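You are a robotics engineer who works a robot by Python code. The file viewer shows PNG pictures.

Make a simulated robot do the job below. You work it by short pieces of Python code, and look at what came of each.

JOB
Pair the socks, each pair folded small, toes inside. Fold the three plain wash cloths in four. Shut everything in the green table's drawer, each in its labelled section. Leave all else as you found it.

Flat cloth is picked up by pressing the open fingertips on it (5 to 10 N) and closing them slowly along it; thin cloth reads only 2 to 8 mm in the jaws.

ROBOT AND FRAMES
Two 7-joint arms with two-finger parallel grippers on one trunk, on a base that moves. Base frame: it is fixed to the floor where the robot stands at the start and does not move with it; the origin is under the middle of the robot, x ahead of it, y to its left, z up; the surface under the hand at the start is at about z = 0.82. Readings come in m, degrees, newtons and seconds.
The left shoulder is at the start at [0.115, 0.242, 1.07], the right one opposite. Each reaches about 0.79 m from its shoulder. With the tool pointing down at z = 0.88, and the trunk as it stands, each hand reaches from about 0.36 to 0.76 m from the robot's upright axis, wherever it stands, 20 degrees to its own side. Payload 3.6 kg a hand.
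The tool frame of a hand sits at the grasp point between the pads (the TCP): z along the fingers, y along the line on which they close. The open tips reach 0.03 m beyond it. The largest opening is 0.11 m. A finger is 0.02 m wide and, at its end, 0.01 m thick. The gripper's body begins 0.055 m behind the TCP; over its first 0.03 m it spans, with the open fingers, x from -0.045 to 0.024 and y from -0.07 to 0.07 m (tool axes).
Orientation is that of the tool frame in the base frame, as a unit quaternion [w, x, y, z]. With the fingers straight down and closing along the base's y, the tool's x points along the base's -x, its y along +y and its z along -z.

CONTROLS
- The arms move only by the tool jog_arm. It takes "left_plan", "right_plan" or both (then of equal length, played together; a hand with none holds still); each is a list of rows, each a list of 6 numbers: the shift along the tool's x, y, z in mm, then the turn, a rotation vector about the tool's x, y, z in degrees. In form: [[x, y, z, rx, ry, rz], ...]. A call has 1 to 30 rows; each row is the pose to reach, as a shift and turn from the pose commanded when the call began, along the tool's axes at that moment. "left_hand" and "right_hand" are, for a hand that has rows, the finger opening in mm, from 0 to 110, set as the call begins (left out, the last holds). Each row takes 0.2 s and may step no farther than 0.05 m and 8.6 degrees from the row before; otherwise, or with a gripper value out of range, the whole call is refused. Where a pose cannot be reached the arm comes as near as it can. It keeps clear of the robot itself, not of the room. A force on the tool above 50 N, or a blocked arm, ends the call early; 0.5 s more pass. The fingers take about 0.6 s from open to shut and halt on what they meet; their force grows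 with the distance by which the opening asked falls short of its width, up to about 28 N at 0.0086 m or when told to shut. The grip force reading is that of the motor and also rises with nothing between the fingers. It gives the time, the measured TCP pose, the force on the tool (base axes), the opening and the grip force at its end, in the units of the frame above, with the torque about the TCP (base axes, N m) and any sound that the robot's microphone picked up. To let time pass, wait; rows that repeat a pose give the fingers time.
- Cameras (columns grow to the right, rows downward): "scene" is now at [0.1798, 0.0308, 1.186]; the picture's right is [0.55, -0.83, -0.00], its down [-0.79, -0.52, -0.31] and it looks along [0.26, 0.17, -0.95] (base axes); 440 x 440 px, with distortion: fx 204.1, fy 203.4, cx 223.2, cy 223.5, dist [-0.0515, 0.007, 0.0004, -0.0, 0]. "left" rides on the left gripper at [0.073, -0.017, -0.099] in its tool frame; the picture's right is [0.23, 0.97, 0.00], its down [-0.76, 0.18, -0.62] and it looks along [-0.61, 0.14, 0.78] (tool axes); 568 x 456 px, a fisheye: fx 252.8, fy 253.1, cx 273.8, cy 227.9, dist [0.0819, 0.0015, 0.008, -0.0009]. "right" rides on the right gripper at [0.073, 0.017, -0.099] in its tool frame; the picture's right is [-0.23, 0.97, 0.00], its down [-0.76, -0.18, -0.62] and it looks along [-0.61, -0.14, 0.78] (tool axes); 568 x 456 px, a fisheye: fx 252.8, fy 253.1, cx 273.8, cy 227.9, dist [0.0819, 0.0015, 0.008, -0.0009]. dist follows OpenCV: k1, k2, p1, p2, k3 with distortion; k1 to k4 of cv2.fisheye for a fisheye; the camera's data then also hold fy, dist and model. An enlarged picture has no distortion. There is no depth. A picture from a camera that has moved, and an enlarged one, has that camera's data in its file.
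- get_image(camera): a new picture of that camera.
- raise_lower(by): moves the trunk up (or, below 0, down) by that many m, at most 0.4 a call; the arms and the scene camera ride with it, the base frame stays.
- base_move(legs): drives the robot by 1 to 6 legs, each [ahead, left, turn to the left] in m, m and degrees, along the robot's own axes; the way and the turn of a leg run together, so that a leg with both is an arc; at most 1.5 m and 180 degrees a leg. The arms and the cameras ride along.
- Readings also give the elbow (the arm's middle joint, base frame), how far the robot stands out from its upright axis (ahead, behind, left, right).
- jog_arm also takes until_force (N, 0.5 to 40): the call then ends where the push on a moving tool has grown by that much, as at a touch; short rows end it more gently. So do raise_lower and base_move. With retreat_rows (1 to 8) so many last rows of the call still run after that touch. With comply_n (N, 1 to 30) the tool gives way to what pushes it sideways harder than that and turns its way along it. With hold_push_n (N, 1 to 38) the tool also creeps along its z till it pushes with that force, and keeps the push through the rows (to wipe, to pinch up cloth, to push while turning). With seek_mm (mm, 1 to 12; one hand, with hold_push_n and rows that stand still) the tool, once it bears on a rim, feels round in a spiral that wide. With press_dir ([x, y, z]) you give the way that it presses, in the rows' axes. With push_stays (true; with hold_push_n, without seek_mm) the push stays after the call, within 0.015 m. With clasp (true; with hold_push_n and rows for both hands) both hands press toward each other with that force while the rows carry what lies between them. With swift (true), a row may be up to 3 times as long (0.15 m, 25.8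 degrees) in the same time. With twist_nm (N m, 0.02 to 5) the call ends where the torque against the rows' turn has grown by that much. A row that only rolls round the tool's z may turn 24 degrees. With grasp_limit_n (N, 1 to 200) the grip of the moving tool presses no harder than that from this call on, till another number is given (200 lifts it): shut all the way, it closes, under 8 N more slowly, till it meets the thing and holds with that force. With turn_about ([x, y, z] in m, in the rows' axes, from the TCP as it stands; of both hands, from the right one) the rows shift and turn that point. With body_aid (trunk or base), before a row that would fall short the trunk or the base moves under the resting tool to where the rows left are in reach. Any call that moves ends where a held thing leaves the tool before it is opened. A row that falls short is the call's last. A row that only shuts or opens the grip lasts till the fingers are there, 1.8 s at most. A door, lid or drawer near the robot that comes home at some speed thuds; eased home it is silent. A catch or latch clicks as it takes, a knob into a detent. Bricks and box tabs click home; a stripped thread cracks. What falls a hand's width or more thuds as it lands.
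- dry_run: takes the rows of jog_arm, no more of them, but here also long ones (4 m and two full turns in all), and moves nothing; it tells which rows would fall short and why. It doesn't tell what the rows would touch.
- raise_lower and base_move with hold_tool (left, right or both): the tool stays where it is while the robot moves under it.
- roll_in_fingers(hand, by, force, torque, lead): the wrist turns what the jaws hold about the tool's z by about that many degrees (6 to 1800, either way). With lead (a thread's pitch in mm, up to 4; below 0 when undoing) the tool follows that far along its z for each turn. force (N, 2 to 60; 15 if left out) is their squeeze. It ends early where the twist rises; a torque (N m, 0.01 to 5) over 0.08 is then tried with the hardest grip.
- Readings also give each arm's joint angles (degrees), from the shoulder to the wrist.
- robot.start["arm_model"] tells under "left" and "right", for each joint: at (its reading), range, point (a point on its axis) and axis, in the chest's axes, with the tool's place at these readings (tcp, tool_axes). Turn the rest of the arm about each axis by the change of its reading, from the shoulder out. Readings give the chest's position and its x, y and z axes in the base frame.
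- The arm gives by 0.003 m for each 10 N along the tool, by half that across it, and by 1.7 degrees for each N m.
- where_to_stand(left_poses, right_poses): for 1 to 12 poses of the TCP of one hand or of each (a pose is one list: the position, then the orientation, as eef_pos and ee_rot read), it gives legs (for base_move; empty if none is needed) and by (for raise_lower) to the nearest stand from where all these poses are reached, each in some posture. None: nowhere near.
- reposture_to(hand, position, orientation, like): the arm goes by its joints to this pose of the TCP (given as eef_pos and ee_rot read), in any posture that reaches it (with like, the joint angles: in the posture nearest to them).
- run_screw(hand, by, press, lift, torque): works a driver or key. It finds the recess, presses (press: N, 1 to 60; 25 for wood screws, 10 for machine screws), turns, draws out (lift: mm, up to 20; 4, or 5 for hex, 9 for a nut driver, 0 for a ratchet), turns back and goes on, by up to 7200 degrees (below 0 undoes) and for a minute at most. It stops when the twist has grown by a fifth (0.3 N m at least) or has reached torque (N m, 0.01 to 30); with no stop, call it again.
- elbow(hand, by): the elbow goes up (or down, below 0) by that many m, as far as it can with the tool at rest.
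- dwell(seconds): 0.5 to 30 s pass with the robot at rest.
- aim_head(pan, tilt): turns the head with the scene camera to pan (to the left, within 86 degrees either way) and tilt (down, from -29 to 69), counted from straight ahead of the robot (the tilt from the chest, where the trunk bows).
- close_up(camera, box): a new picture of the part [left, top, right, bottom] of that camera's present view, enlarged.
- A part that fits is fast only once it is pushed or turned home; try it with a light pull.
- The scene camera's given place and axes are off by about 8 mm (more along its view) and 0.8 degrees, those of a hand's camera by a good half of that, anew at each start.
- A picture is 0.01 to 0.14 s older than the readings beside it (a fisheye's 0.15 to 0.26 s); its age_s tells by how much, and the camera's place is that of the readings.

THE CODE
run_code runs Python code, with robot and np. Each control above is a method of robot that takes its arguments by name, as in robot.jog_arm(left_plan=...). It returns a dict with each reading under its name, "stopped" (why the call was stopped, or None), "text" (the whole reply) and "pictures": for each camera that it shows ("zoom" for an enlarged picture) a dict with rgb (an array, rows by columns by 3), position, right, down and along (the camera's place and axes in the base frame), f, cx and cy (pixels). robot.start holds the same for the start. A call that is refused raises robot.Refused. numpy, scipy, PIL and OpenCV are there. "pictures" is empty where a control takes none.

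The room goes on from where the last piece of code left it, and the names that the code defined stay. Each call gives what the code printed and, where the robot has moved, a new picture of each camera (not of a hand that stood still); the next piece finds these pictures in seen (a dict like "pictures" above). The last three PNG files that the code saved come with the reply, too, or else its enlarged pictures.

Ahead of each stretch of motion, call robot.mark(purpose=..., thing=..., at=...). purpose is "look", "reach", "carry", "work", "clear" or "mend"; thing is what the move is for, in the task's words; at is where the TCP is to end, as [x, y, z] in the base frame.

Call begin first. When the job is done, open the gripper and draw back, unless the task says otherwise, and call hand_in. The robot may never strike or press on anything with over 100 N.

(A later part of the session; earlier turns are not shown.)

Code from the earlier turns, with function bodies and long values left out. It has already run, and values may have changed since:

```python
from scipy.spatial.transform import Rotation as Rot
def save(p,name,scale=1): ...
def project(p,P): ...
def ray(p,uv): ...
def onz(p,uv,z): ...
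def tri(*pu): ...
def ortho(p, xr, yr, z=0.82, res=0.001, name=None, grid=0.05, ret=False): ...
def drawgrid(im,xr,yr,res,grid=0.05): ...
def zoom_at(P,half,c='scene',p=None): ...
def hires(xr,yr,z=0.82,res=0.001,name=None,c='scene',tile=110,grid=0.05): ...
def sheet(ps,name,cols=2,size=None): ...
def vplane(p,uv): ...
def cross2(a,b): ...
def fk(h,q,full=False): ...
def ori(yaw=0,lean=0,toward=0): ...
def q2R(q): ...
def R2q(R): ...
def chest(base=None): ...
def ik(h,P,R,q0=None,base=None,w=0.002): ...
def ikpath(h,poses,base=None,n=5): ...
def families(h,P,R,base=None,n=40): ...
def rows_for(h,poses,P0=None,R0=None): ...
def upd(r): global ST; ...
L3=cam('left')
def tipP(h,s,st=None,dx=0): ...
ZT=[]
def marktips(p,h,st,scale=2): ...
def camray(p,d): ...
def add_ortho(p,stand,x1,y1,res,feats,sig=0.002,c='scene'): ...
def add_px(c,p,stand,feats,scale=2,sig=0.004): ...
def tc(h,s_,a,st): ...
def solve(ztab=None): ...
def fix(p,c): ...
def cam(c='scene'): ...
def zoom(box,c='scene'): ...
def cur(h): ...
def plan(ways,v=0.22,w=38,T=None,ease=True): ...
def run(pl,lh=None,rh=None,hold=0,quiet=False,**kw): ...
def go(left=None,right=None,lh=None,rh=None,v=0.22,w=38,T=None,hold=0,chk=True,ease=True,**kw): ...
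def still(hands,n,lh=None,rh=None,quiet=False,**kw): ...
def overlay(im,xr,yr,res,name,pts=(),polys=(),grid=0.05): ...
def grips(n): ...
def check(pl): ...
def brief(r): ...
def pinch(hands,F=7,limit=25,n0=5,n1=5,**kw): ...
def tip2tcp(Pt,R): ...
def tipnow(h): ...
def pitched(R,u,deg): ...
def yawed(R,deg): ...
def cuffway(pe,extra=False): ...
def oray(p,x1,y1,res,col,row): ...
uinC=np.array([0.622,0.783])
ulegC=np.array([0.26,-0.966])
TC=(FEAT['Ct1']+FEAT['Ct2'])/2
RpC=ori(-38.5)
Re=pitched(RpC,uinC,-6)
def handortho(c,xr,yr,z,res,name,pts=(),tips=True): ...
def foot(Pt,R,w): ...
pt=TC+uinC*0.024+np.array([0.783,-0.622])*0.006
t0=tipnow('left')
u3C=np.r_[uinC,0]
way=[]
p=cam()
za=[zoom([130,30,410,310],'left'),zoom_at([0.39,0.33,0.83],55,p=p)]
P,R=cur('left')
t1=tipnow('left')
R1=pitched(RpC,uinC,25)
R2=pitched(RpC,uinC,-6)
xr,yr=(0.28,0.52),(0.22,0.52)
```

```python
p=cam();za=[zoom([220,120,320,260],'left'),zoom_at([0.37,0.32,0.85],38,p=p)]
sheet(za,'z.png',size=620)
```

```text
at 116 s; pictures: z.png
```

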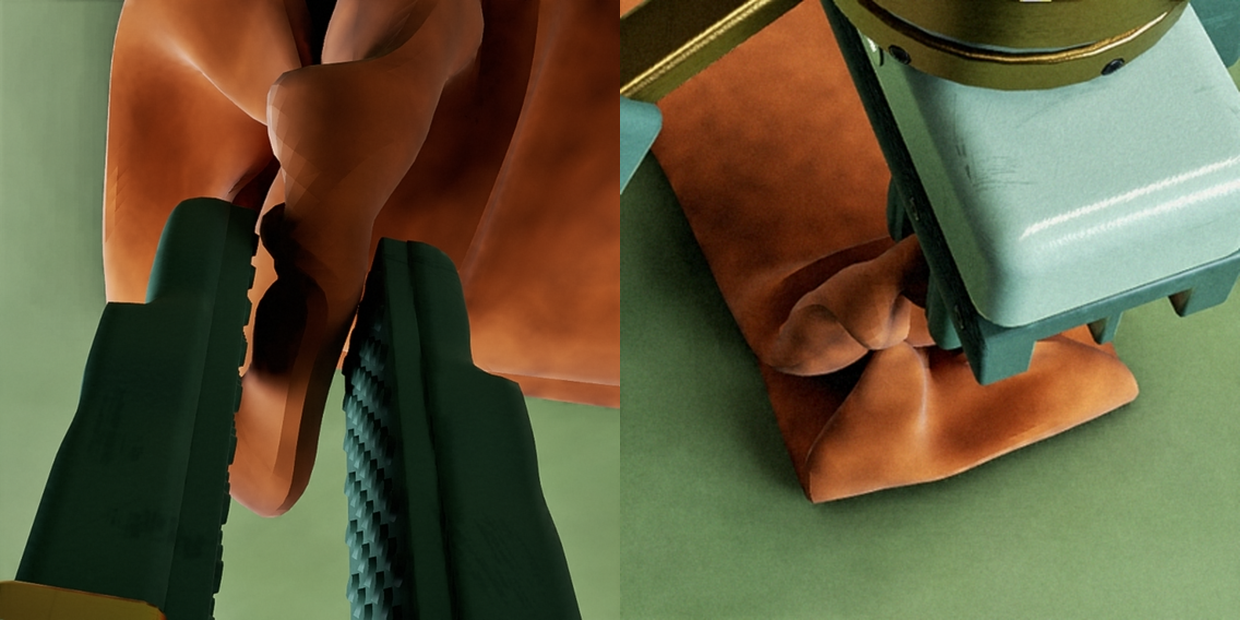

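```python
R=pitched(RpC,uinC,30)
robot.mark(purpose='mend',thing='orange pair, upper toe',at=tip2tcp(t0+u3C*0.092+[0,0,0.028],R).tolist())
r=go(left=[(tip2tcp(t0+u3C*0.092+[0,0,0.028],R),R)],v=0.1,w=35,quiet=True)
r=still(['left'],1,lh=34,quiet=True)
t1=tipnow('left');R1=pitched(RpC,uinC,18)
r=go(left=[(tip2tcp(t1+u3C*0.024+[0,0,0.004],R),R),(tip2tcp(t1+u3C*0.024+[0,0,0.035],R1),R1)],v=0.1,w=35)
p=cam();za=[zoom([130,30,410,310],'left'),zoom_at([0.39,0.33,0.83],55,p=p)]
sheet(za,'z.png',size=620)
overlay(hires(xr,yr,z=0.824,res=0.0004),xr,yr,0.0004,'h.png',grid=0.02)
```

```text
t=120.0 
 L P[0.4195, 0.38, 0.9138] F[-0.5, -0.2, -0.7] w0.0342 g0.0 q[106, 51, -86, 117, 142, -105, 57] el[0.3, 0.67, 1.07]
 R P[0.5007, -0.0802, 0.9489] F[0.3, -0.2, 0.0] w0.0433 g0.1 q[114, 60, -88, 112, -123, 120, 10] el[0.32, -0.3, 1.1]
at 120 s; pictures: scene, left, z.png, h.png
```

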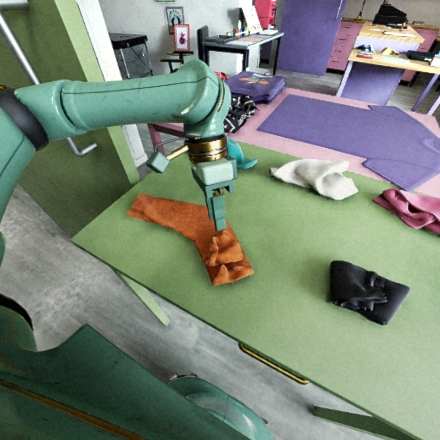

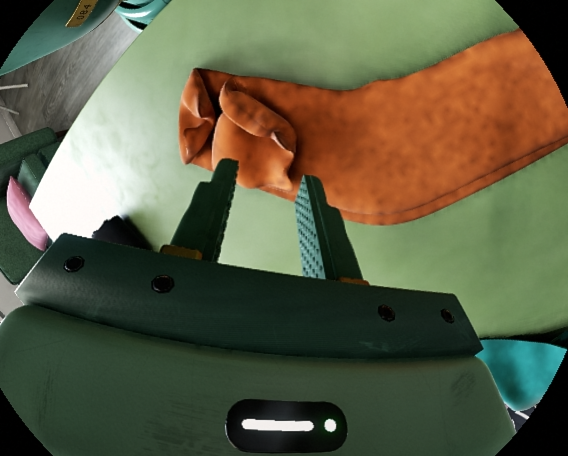

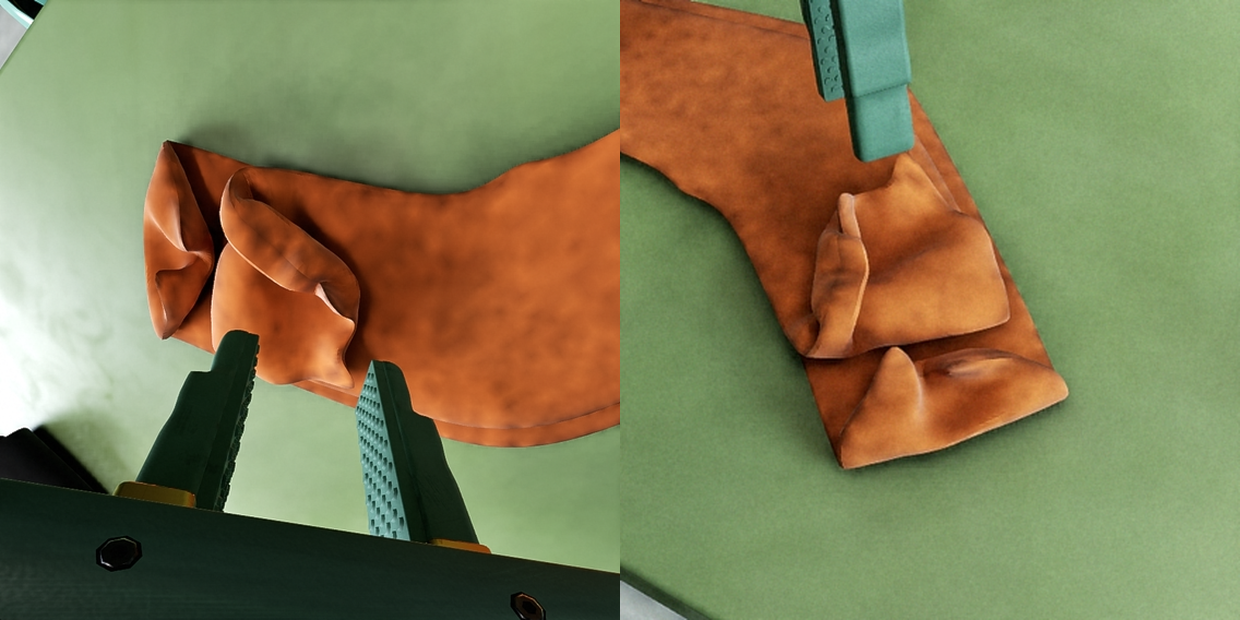

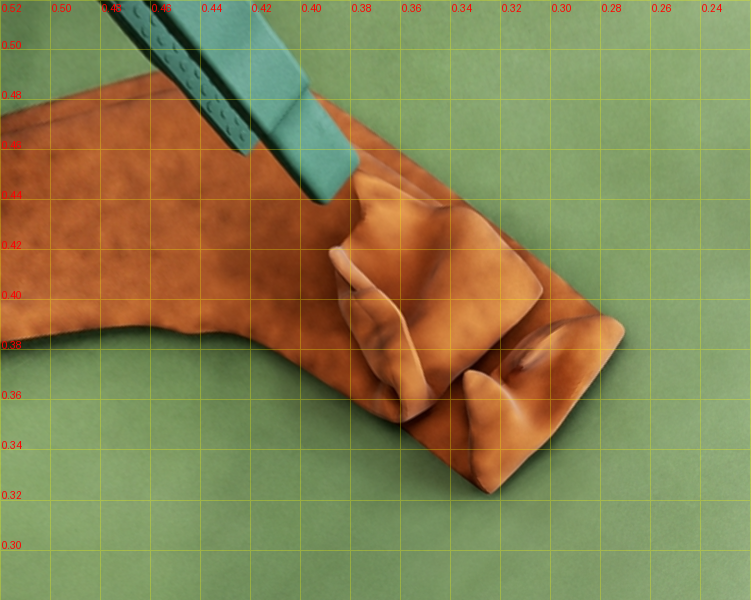

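```python
E=np.array([0.354,0.297]);pt=E+uinC*0.029
Re=pitched(RpC,uinC,-6)
robot.mark(purpose='reach',thing='orange pair, folded toe end',at=[*pt,0.855])
r=go(left=[(tip2tcp([*pt,0.862],Re),Re),(tip2tcp([*pt,0.830],Re),Re)],lh=68,v=0.12,quiet=True)
robot.mark(purpose='work',thing='orange pair, grip the folded toe end',at=[*pt,0.855])
r=pinch(['left'],F=7,n1=6)
save(zoom([130,30,410,310],'left'),'z.png',1.5)
xr,yr=(0.28,0.52),(0.22,0.68)
overlay(hires(xr,yr,z=0.824,res=0.0005),xr,yr,0.0005,'h.png',[tipnow('left')],grid=0.02)
overlay(hires(xr,yr,z=0.824,res=0.0005,c='left',tile=240),xr,yr,0.0005,'hl.png',[tipnow('left')],grid=0.02)
```

```text
pressed [([0.3707, 0.3174, 0.8535], [-1.0, 1.2, 8.7])]
t=126.2 
 L P[0.371, 0.3174, 0.8533] F[-0.1, 1.6, 6.8] w0.0080 g22.7 q[109, 32, -100, 133, 117, -106, 92] el[0.36, 0.59, 1.08]
 R P[0.5003, -0.0802, 0.9492] F[0.3, 0.0, 0.1] w0.0433 g0.0 q[114, 60, -88, 112, -123, 120, 10] el[0.32, -0.3, 1.1]
at 126 s; pictures: scene, left, z.png, h.png, hl.png
```

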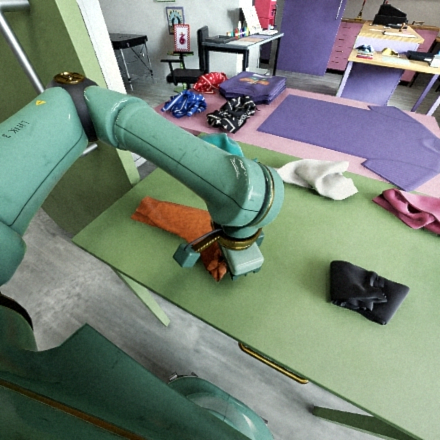

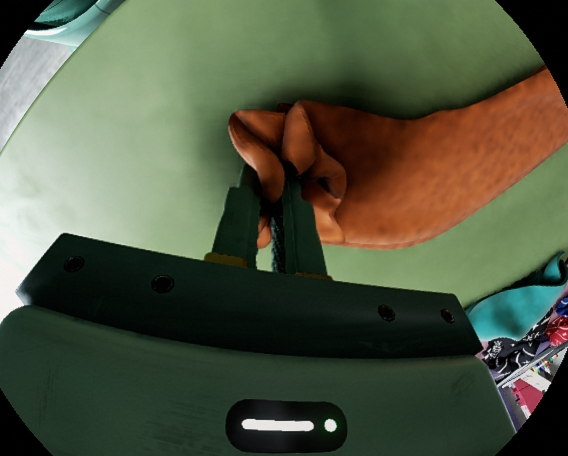

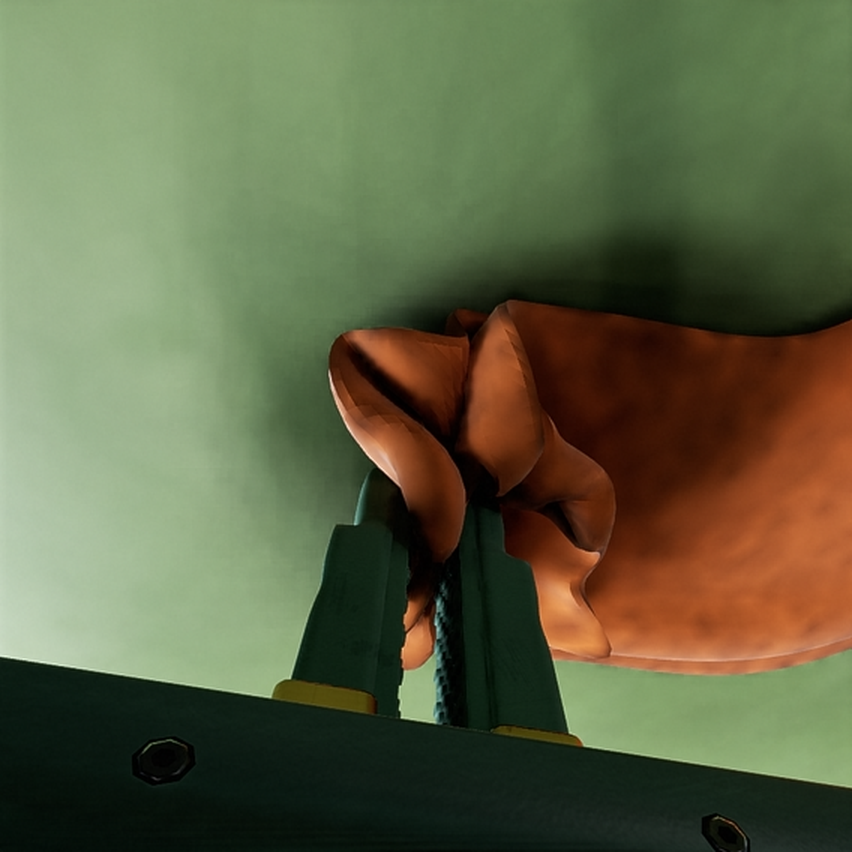

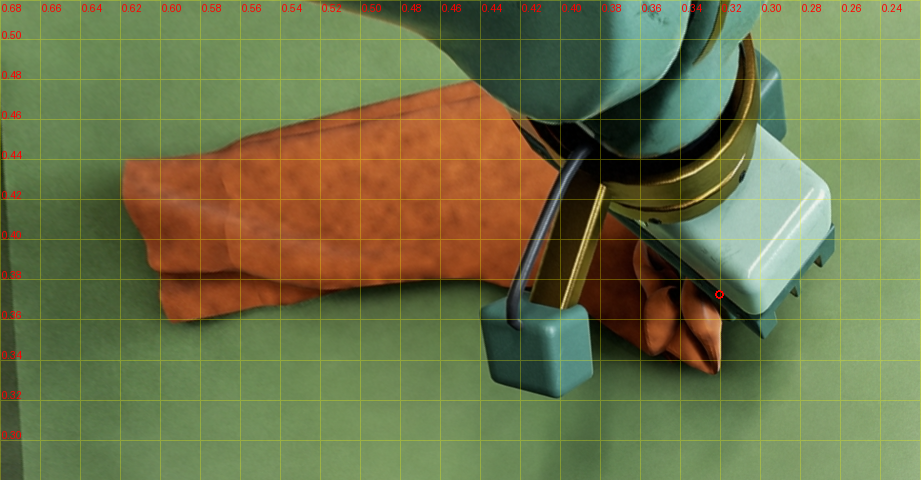

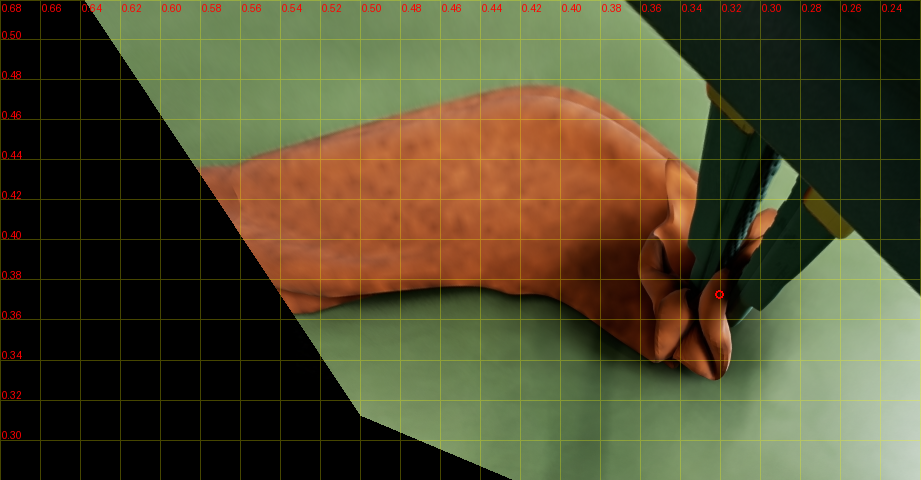

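```python
t0=tipnow('left');Q=np.array([0.421,0.466]);d=Q-t0[:2];way=[]
for f,h,pi,yw in[(0.06,0.03,-1,3),(0.27,0.061,9,14),(0.55,0.070,20,27),(0.84,0.05,30,40),(1.0,0.022,35,46)]:
    Rb=yawed(RpC,yw);uu=Rot.from_euler('z',yw,degrees=True).apply(u3C)[:2];R=pitched(Rb,uu,pi)
    way.append((tip2tcp(np.r_[t0[:2]+d*f,t0[2]+h],R),R))
ikpath('left',way[-1:],n=5);print('wrist',way[-1][0]-way[-1][1][:,2]*0.19)
robot.mark(purpose='work',thing='orange pair, roll the toe end over the heel',at=way[-1][0].tolist())
r=go(left=way,v=0.10,w=30)
p=cam();za=[zoom([130,30,410,310],'left'),zoom_at([0.42,0.46,0.83],50,p=p)]
sheet(za,'z.png',size=620)
```

```text
left [0.419 0.483 0.87 ] err 0.000 0.0 q [ 94.  80. -87. 119. 133. -73.  55.] elbow [0.16 0.74 1.06]
wrist [0.4044 0.5911 1.0257]
t=129.5 
 L P[0.4176, 0.4836, 0.8662] F[-0.7, -0.1, -0.2] w0.0073 g23.2 q[93, 80, -86, 120, 133, -72, 54] el[0.15, 0.74, 1.06]
 R P[0.5005, -0.0802, 0.9491] F[0.1, -0.1, -0.1] w0.0433 g0.0 q[114, 60, -88, 112, -123, 120, 10] el[0.32, -0.3, 1.1]
at 130 s; pictures: scene, left, z.png
```

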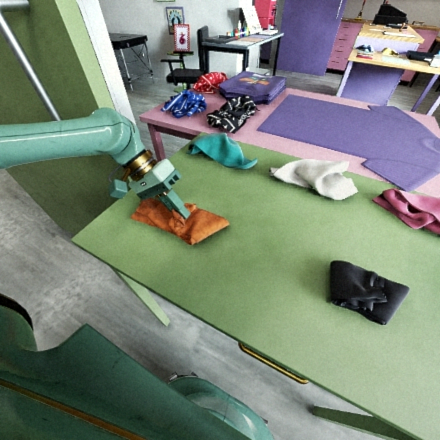

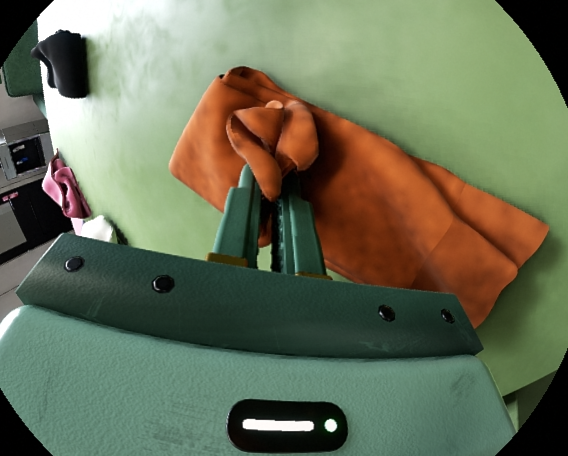

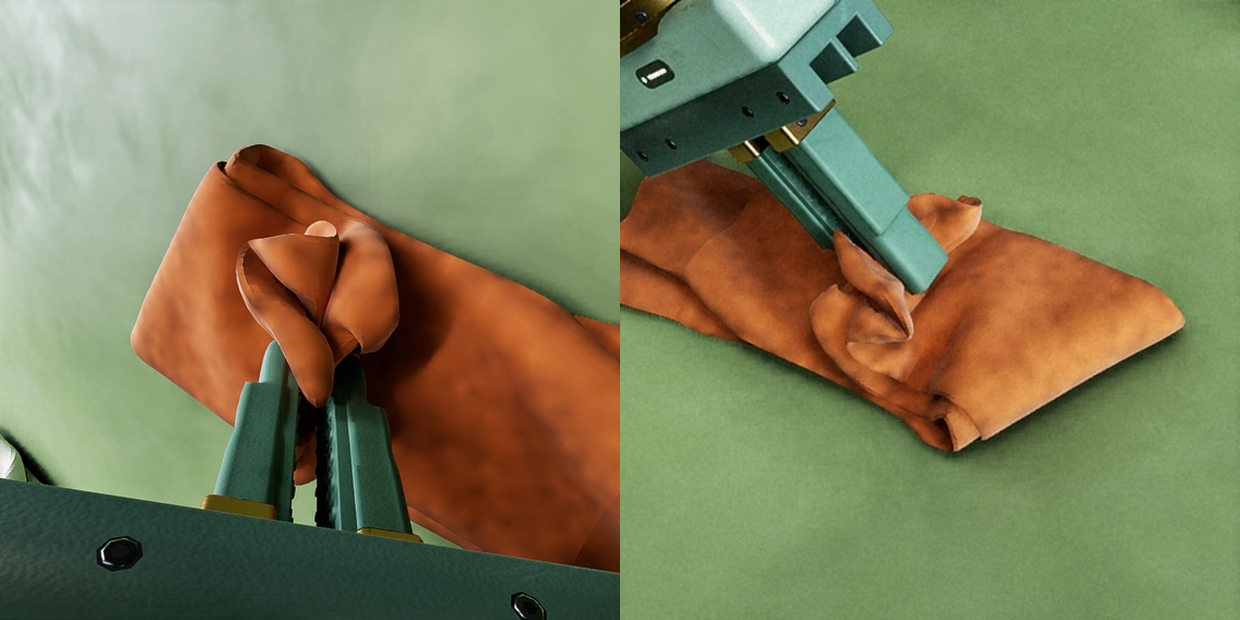

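```python
robot.mark(purpose='clear',thing='orange pair, rolled end',at=[0.405,0.59,0.90])
r=still(['left'],1,lh=36,quiet=True)
P,R=cur('left');t1=tipnow('left');ul=np.array([-0.14,0.99,0]);R1=pitched(yawed(RpC,48),ul[:2],20)
RcC=ori(13);Re=pitched(RcC,ulegC,-6)
r=go(left=[(tip2tcp(t1+ul*0.026+[0,0,0.006],R),R),(tip2tcp(t1+ul*0.045+[0,0,0.035],R1),R1),(tip2tcp([0.405,0.585,0.875],Re),Re)],v=0.12,w=35)
xr,yr=(0.30,0.54),(0.34,0.68)
overlay(hires(xr,yr,z=0.824,res=0.0004),xr,yr,0.0004,'h.png',[tipnow('left')],grid=0.02)
overlay(hires(xr,yr,z=0.824,res=0.0004,c='left',tile=240),xr,yr,0.0004,'hl.png',[tipnow('left')],grid=0.02)
save(zoom_at([0.42,0.46,0.83],45),'z.png',1.5)
```

```text
t=132.5 
 L P[0.4041, 0.5885, 0.9046] F[-0.5, 0.0, 0.1] w0.0363 g0.1 q[103, 83, -83, 119, 131, -109, 81] el[0.14, 0.74, 1.07]
 R P[0.5005, -0.0802, 0.9491] F[0.3, 0.3, -0.1] w0.0433 g0.1 q[114, 60, -88, 112, -123, 120, 10] el[0.32, -0.3, 1.1]
at 133 s; pictures: scene, left, h.png, hl.png, z.png
```

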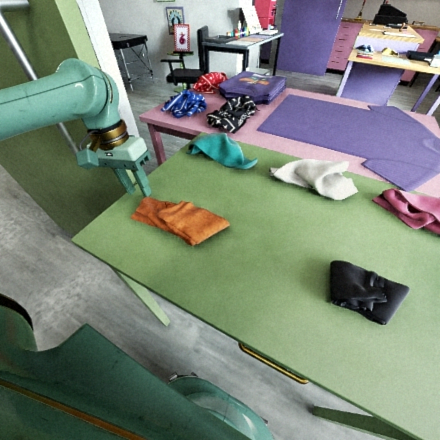

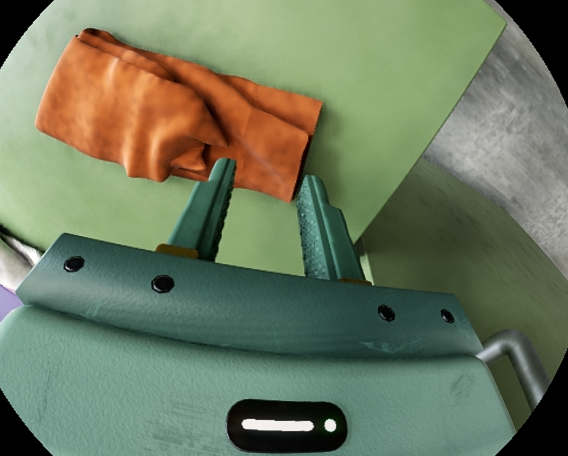

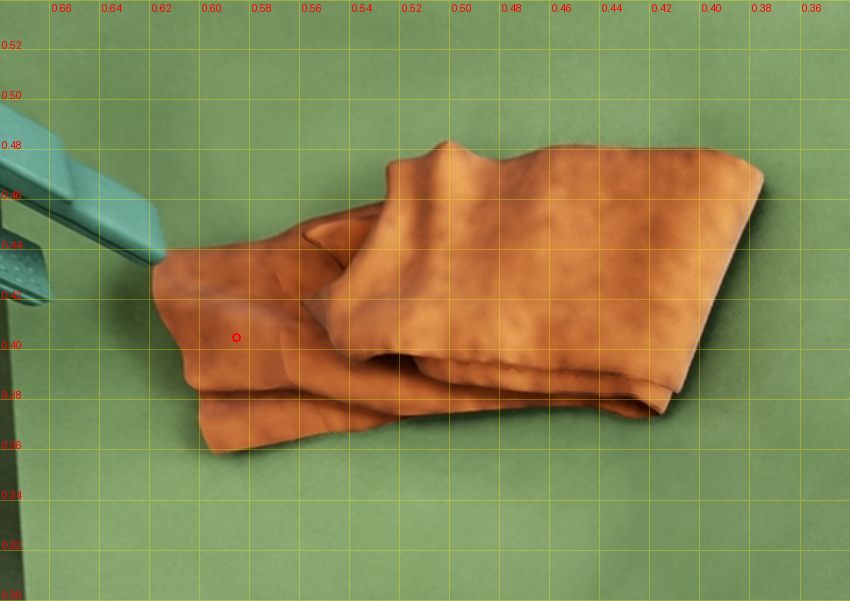

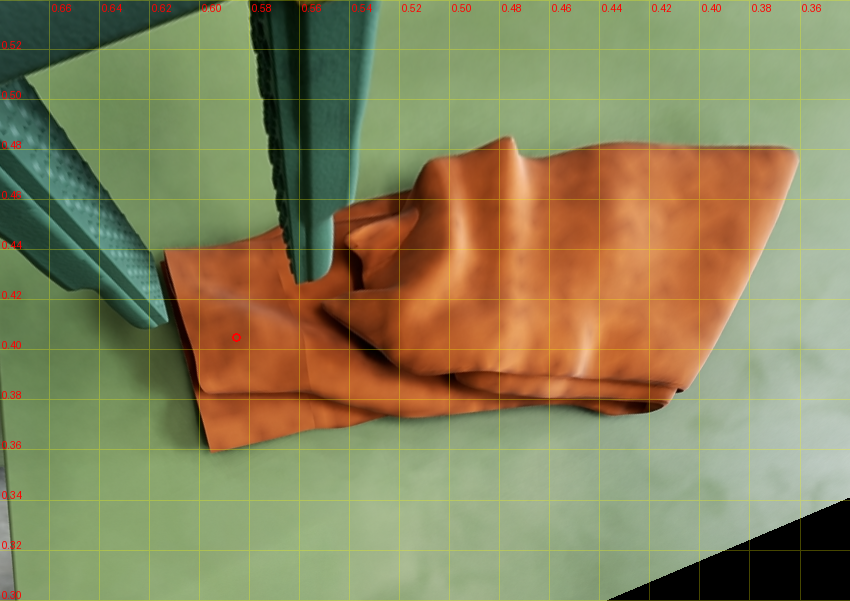

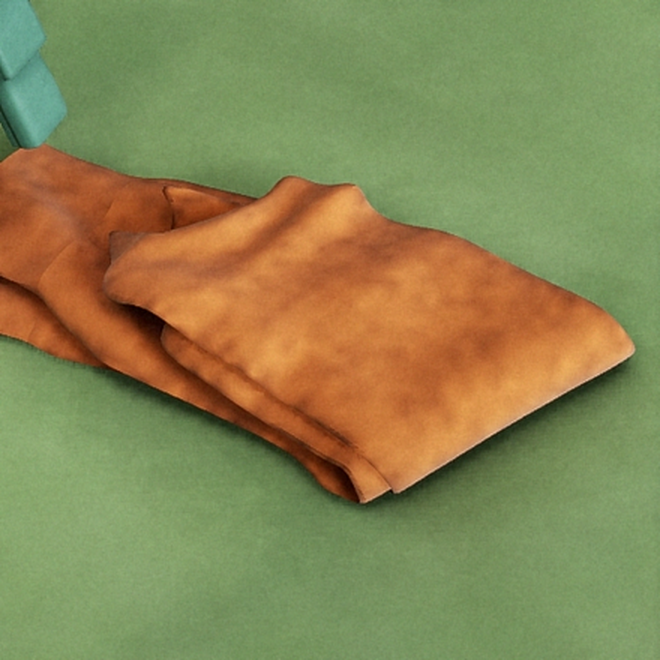

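```python
Ec=np.array([0.406,0.606]);pt=Ec+ulegC*0.017
robot.mark(purpose='reach',thing='orange pair, cuffs',at=[*pt,0.852])
r=go(left=[(tip2tcp([*pt,0.85],Re),Re),(tip2tcp([*pt,0.829],Re),Re)],lh=42,v=0.1,quiet=True)
robot.mark(purpose='work',thing='orange pair, pinch up the cuffs',at=[*pt,0.852])
r=pinch(['left'],F=8)
save(zoom([130,30,410,310],'left'),'z.png',1.5)
overlay(hires(xr,yr,z=0.824,res=0.0004),xr,yr,0.0004,'h.png',[tipnow('left')],grid=0.02)
```

```text
pressed [([0.4096, 0.591, 0.8515], [-0.3, 1.1, 9.1])]
t=137.4 
 L P[0.4102, 0.5901, 0.8511] F[0.3, -1.9, 8.1] w0.0061 g26.4 q[95, 82, -85, 118, 121, -98, 74] el[0.14, 0.74, 1.06]
 R P[0.5001, -0.0809, 0.9491] F[0.4, 0.3, 0.1] w0.0433 g0.1 q[114, 60, -88, 112, -123, 120, 10] el[0.32, -0.3, 1.1]
at 137 s; pictures: scene, left, z.png, h.png
```

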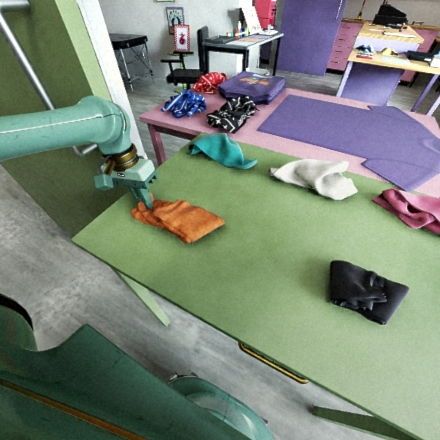

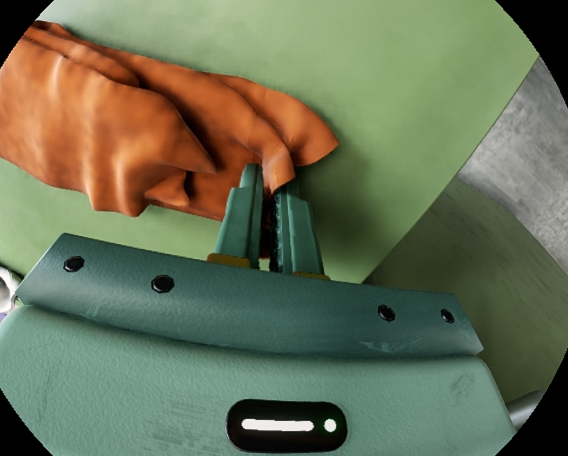

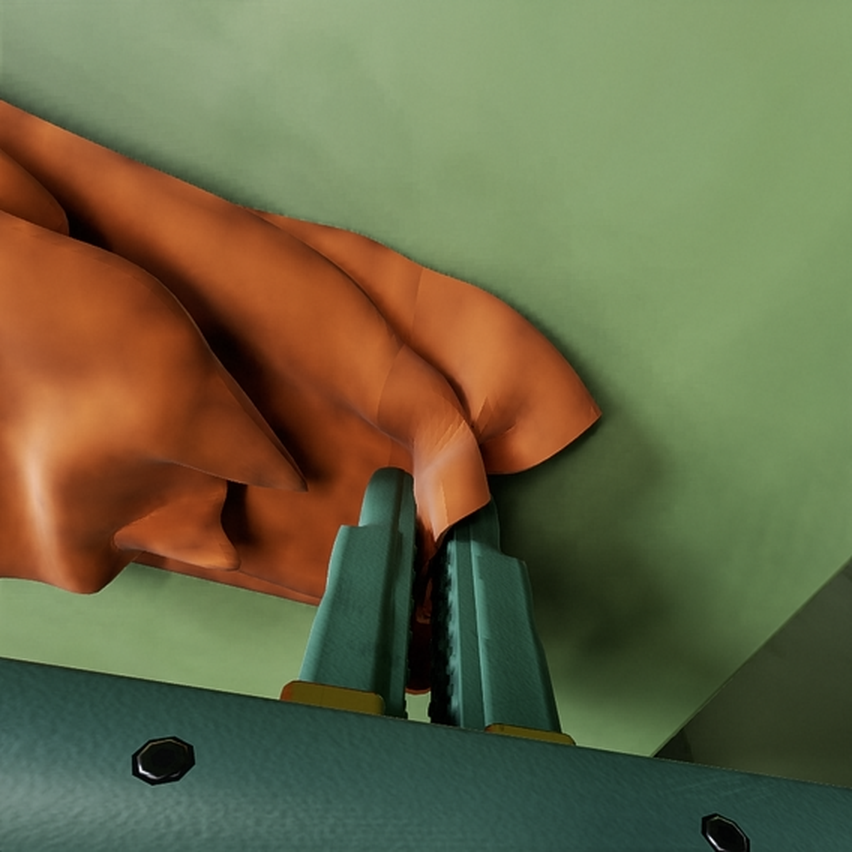

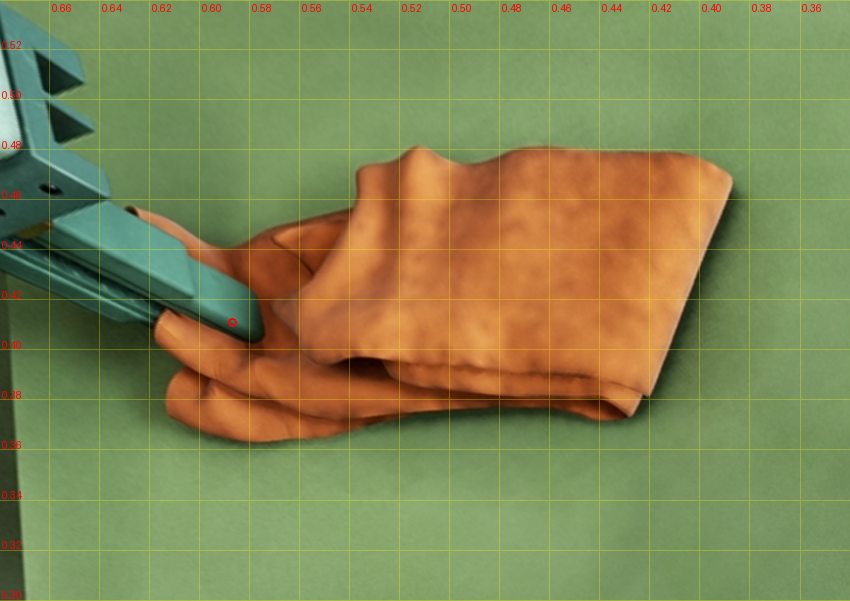

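```python
t0=tipnow('left');Q=np.array([0.438,0.466]);d=Q-t0[:2];way=[]
for f,h,pi,yw in[(0.05,0.03,-2,-1),(0.26,0.058,8,-2),(0.55,0.066,19,-4),(0.84,0.053,29,-6),(1.0,0.036,34,-7)]:
    Rb=yawed(RcC,yw);uu=Rot.from_euler('z',yw,degrees=True).apply([*ulegC,0])[:2];R=pitched(Rb,uu,pi)
    way.append((tip2tcp(np.r_[t0[:2]+d*f,t0[2]+h],R),R))
robot.mark(purpose='work',thing='orange pair, fold the cuffs over the roll',at=way[-1][0].tolist())
r=go(left=way,v=0.10,w=30)
p=cam();za=[zoom([130,30,410,310],'left'),zoom_at([0.42,0.48,0.83],45,p=p)]
sheet(za,'z.png',size=620)
```

```text
t=140.2 
 L P[0.44, 0.4502, 0.8778] F[-0.4, 0.0, 0.5] w0.0057 g25.6 q[117, 35, -111, 115, 140, -136, 131] el[0.35, 0.6, 1.12]
 R P[0.5005, -0.0801, 0.9489] F[0.2, -0.1, -0.1] w0.0433 g0.1 q[114, 60, -88, 112, -123, 120, 10] el[0.32, -0.3, 1.1]
at 141 s; pictures: scene, left, z.png
```

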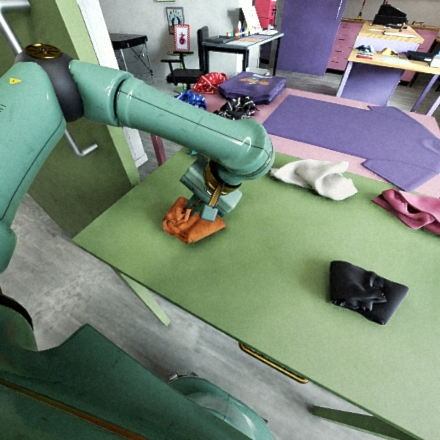

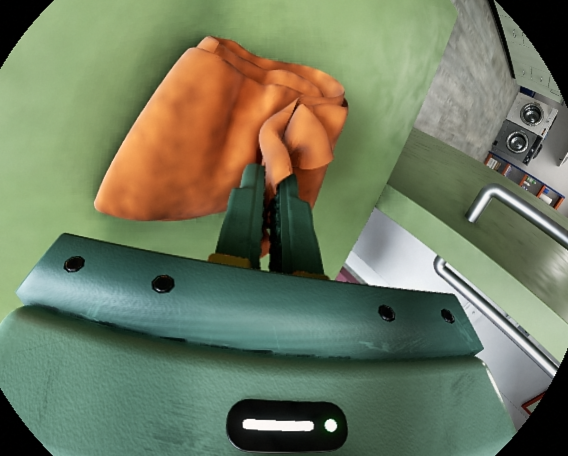

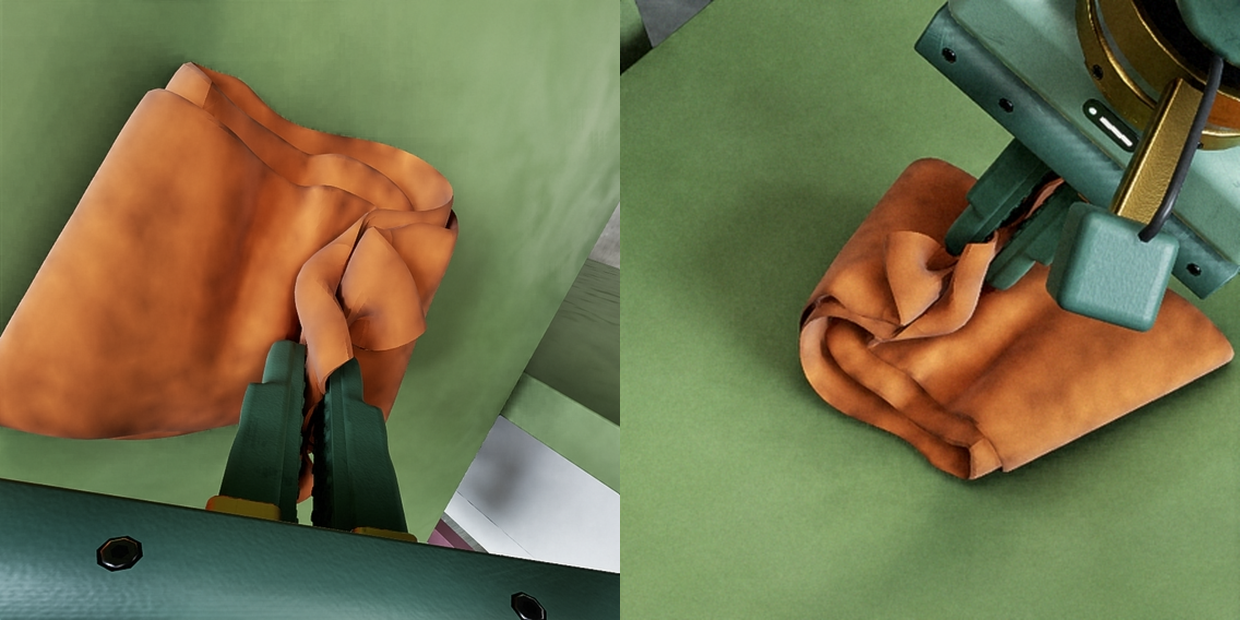

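```python
robot.mark(purpose='clear',thing='orange pair, cuffs',at=[0.45,0.41,0.93])
r=still(['left'],1,lh=32,quiet=True)
P,R=cur('left');t1=tipnow('left');uu=np.array([0.11,-0.994]);R1=pitched(yawed(RcC,-7),uu,20)
r=go(left=[(tip2tcp(t1+np.r_[uu*0.03,0.001],R),R),(tip2tcp(t1+np.r_[uu*0.04,0.035],R1),R1),([0.55,0.44,0.98],ori(-10,10,0))],v=0.13,w=35)
upd(robot.aim_head(pan=6,tilt=45))
xr,yr=(0.30,0.54),(0.34,0.68)
overlay(hires(xr,yr,z=0.824,res=0.0004),xr,yr,0.0004,'h.png',grid=0.02)
p=cam()
sheet([zoom_at([0.42,0.48,0.83],42,p=p),zoom_at([0.73,0.56,0.84],38,p=p),zoom_at([0.76,0.27,0.84],38,p=p),zoom_at([0.78,-0.03,0.84],38,p=p)],'z.png',size=620)
```

```text
t=144.2 
 L P[0.55, 0.4407, 0.9801] F[-0.3, -0.1, -0.2] w0.0315 g0.1 q[106, 44, -74, 99, 130, -126, 85] el[0.33, 0.64, 1.08]
 R P[0.5005, -0.0802, 0.9489] F[0.2, -0.1, -0.1] w0.0433 g0.0 q[114, 60, -88, 112, -123, 120, 10] el[0.32, -0.3, 1.1]
at 145 s; pictures: scene, left, h.png, z.png
```

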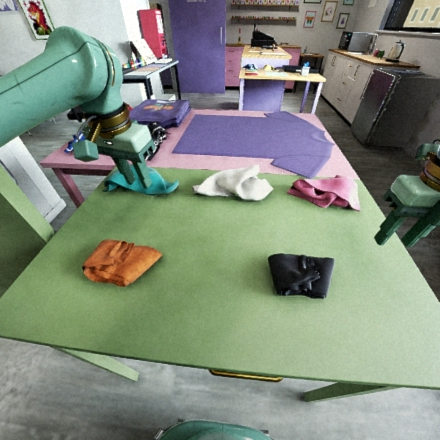

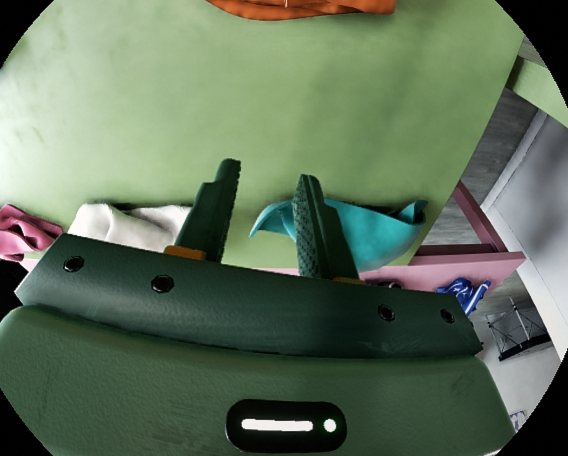

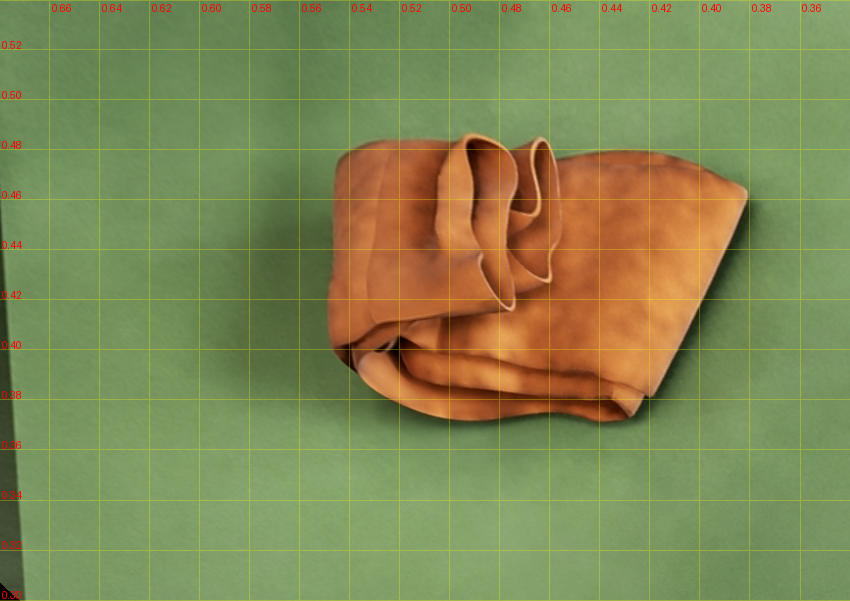

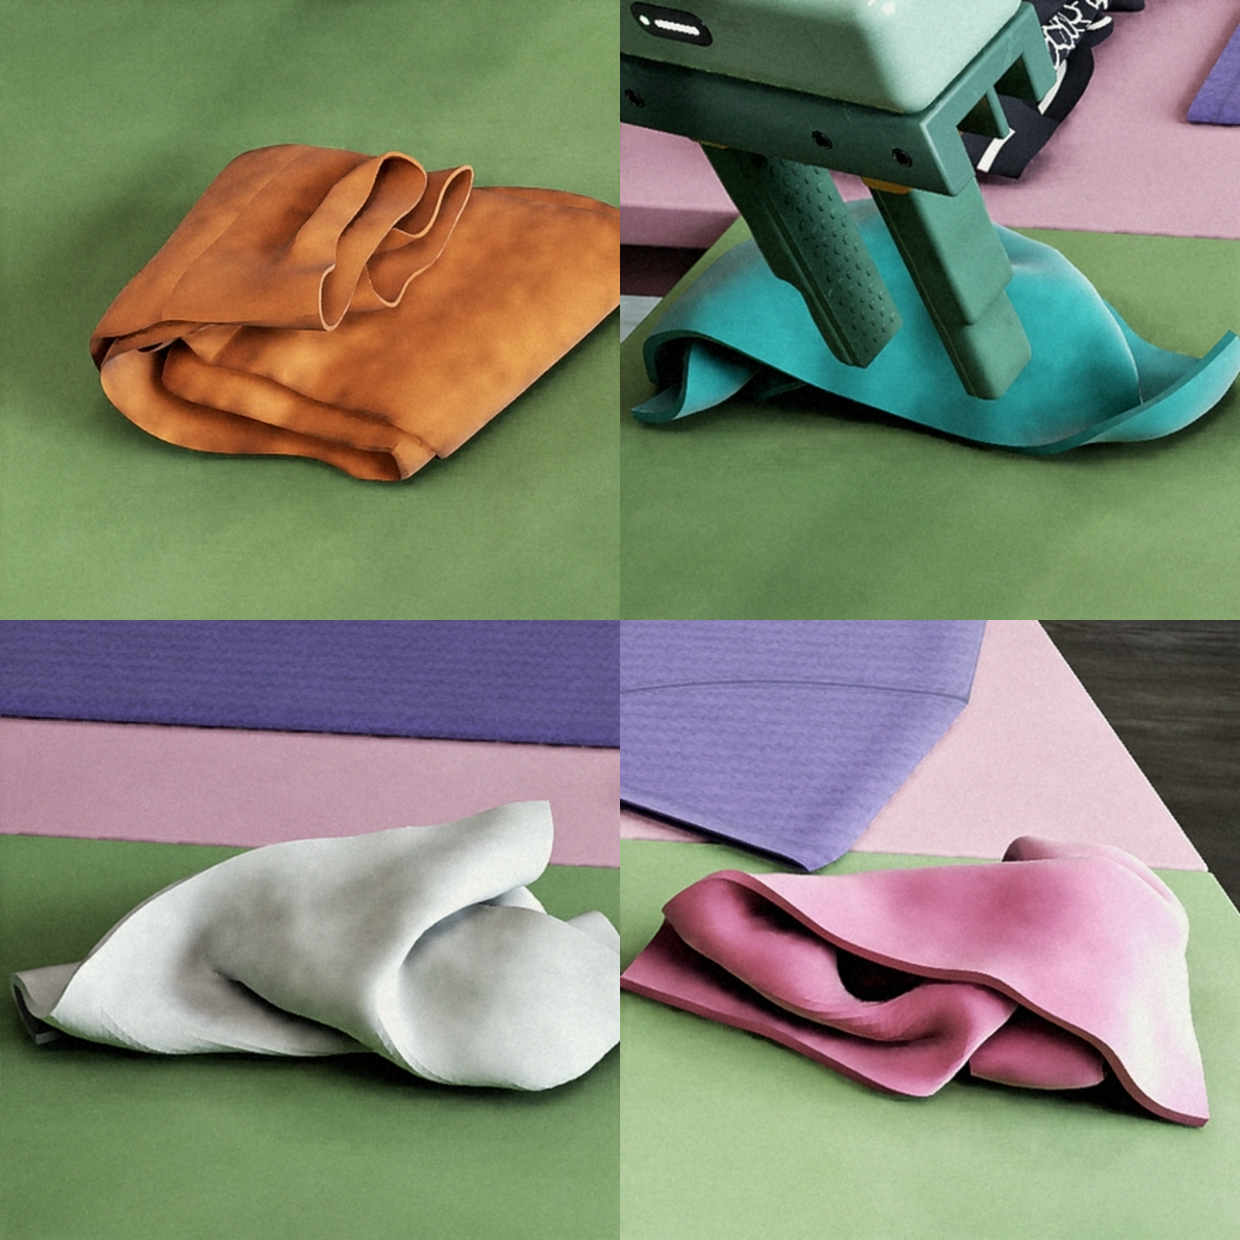

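```python
za=[zoom([340,170,450,280],'left'),zoom([235,170,345,280],'left'),zoom([55,160,205,310],'left'),zoom([0,180,90,270],'left')]
sheet(za,'z.png',size=620)
save(L3['rgb'][70:290,330:540],'a.png',4)
```

```text
at 145 s; pictures: z.png, a.png
```

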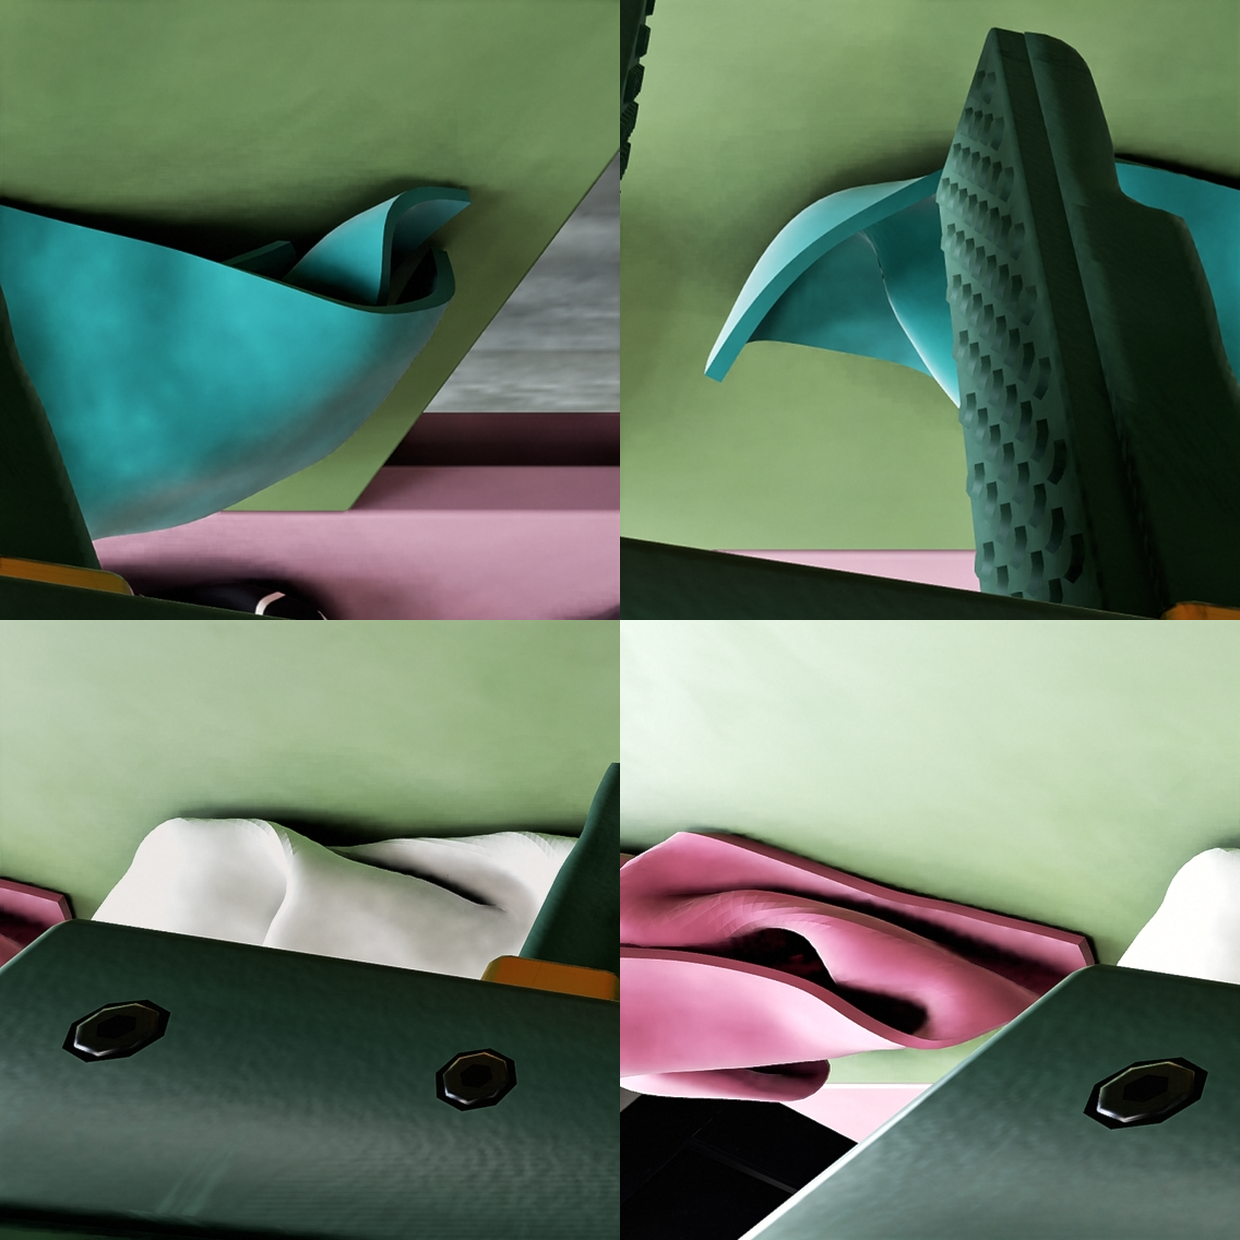

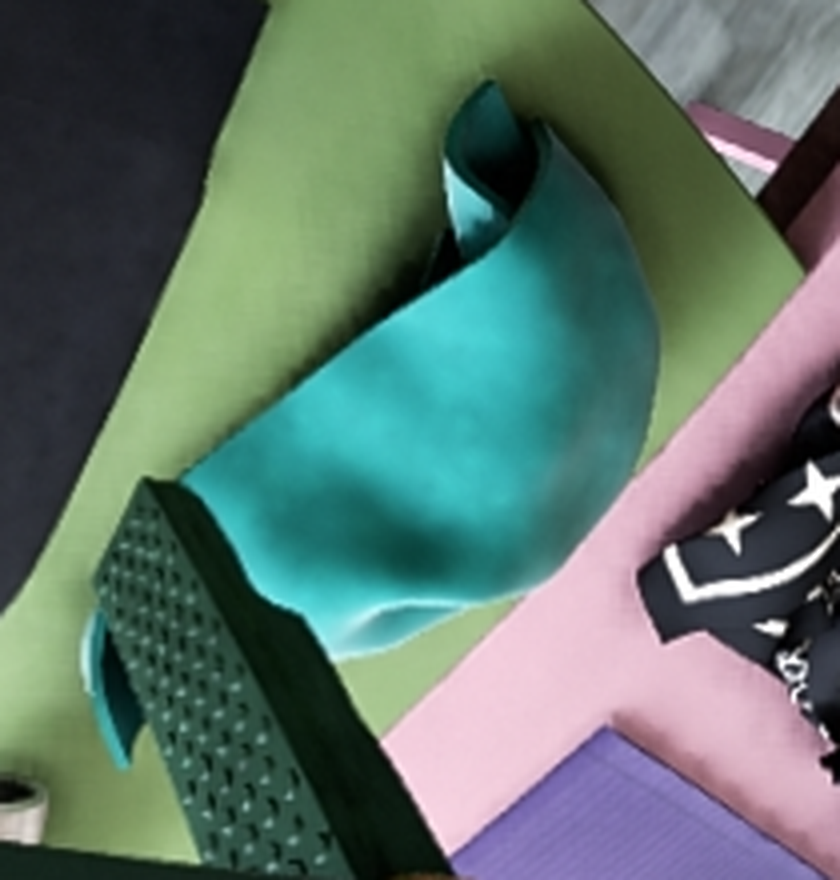

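```python
zl=za;p=cam();zs=[zoom_at([0.69,0.63,0.83],20,p=p),zoom_at([0.71,0.47,0.84],22,p=p)]
sheet(zs,'z.png',size=620)
def px(z,uv,size=620): return np.array(uv,float)*z['rgb'].shape[1]/size
print([z['rgb'].shape for z in zl])
zt=fix(ZT[1],'scene')
print('K3',tri((zl[0],px(zl[0],(468,196))),(zt,(188,388))))
print('K4',tri((zl[0],px(zl[0],(290,244))),(zt,(342,370))))
print('K2',tri((zl[0],px(zl[0],(443,252))),(zt,(212,347))))
print('K2 top',tri((zl[0],px(zl[0],(452,290))),(zt,(205,296))))
```

```text
[(568, 568, 3), (568, 568, 3), (568, 568, 3), (568, 568, 3)]
K3 (array([0.6733, 0.6673, 0.8184]), [0.0013290303289975613, 0.001328199214990664])
K4 (array([0.6927, 0.6247, 0.82  ]), [0.0018452576829557327, 0.0018446646097306626])
K2 (array([0.6944, 0.6718, 0.8192]), [0.001531227532779744, 0.0015304687649537684])
K2 top (array([0.6788, 0.6518, 0.8502]), [0.0010990371581740173, 0.0010981041963108735])
at 145 s; pictures: z.png
```

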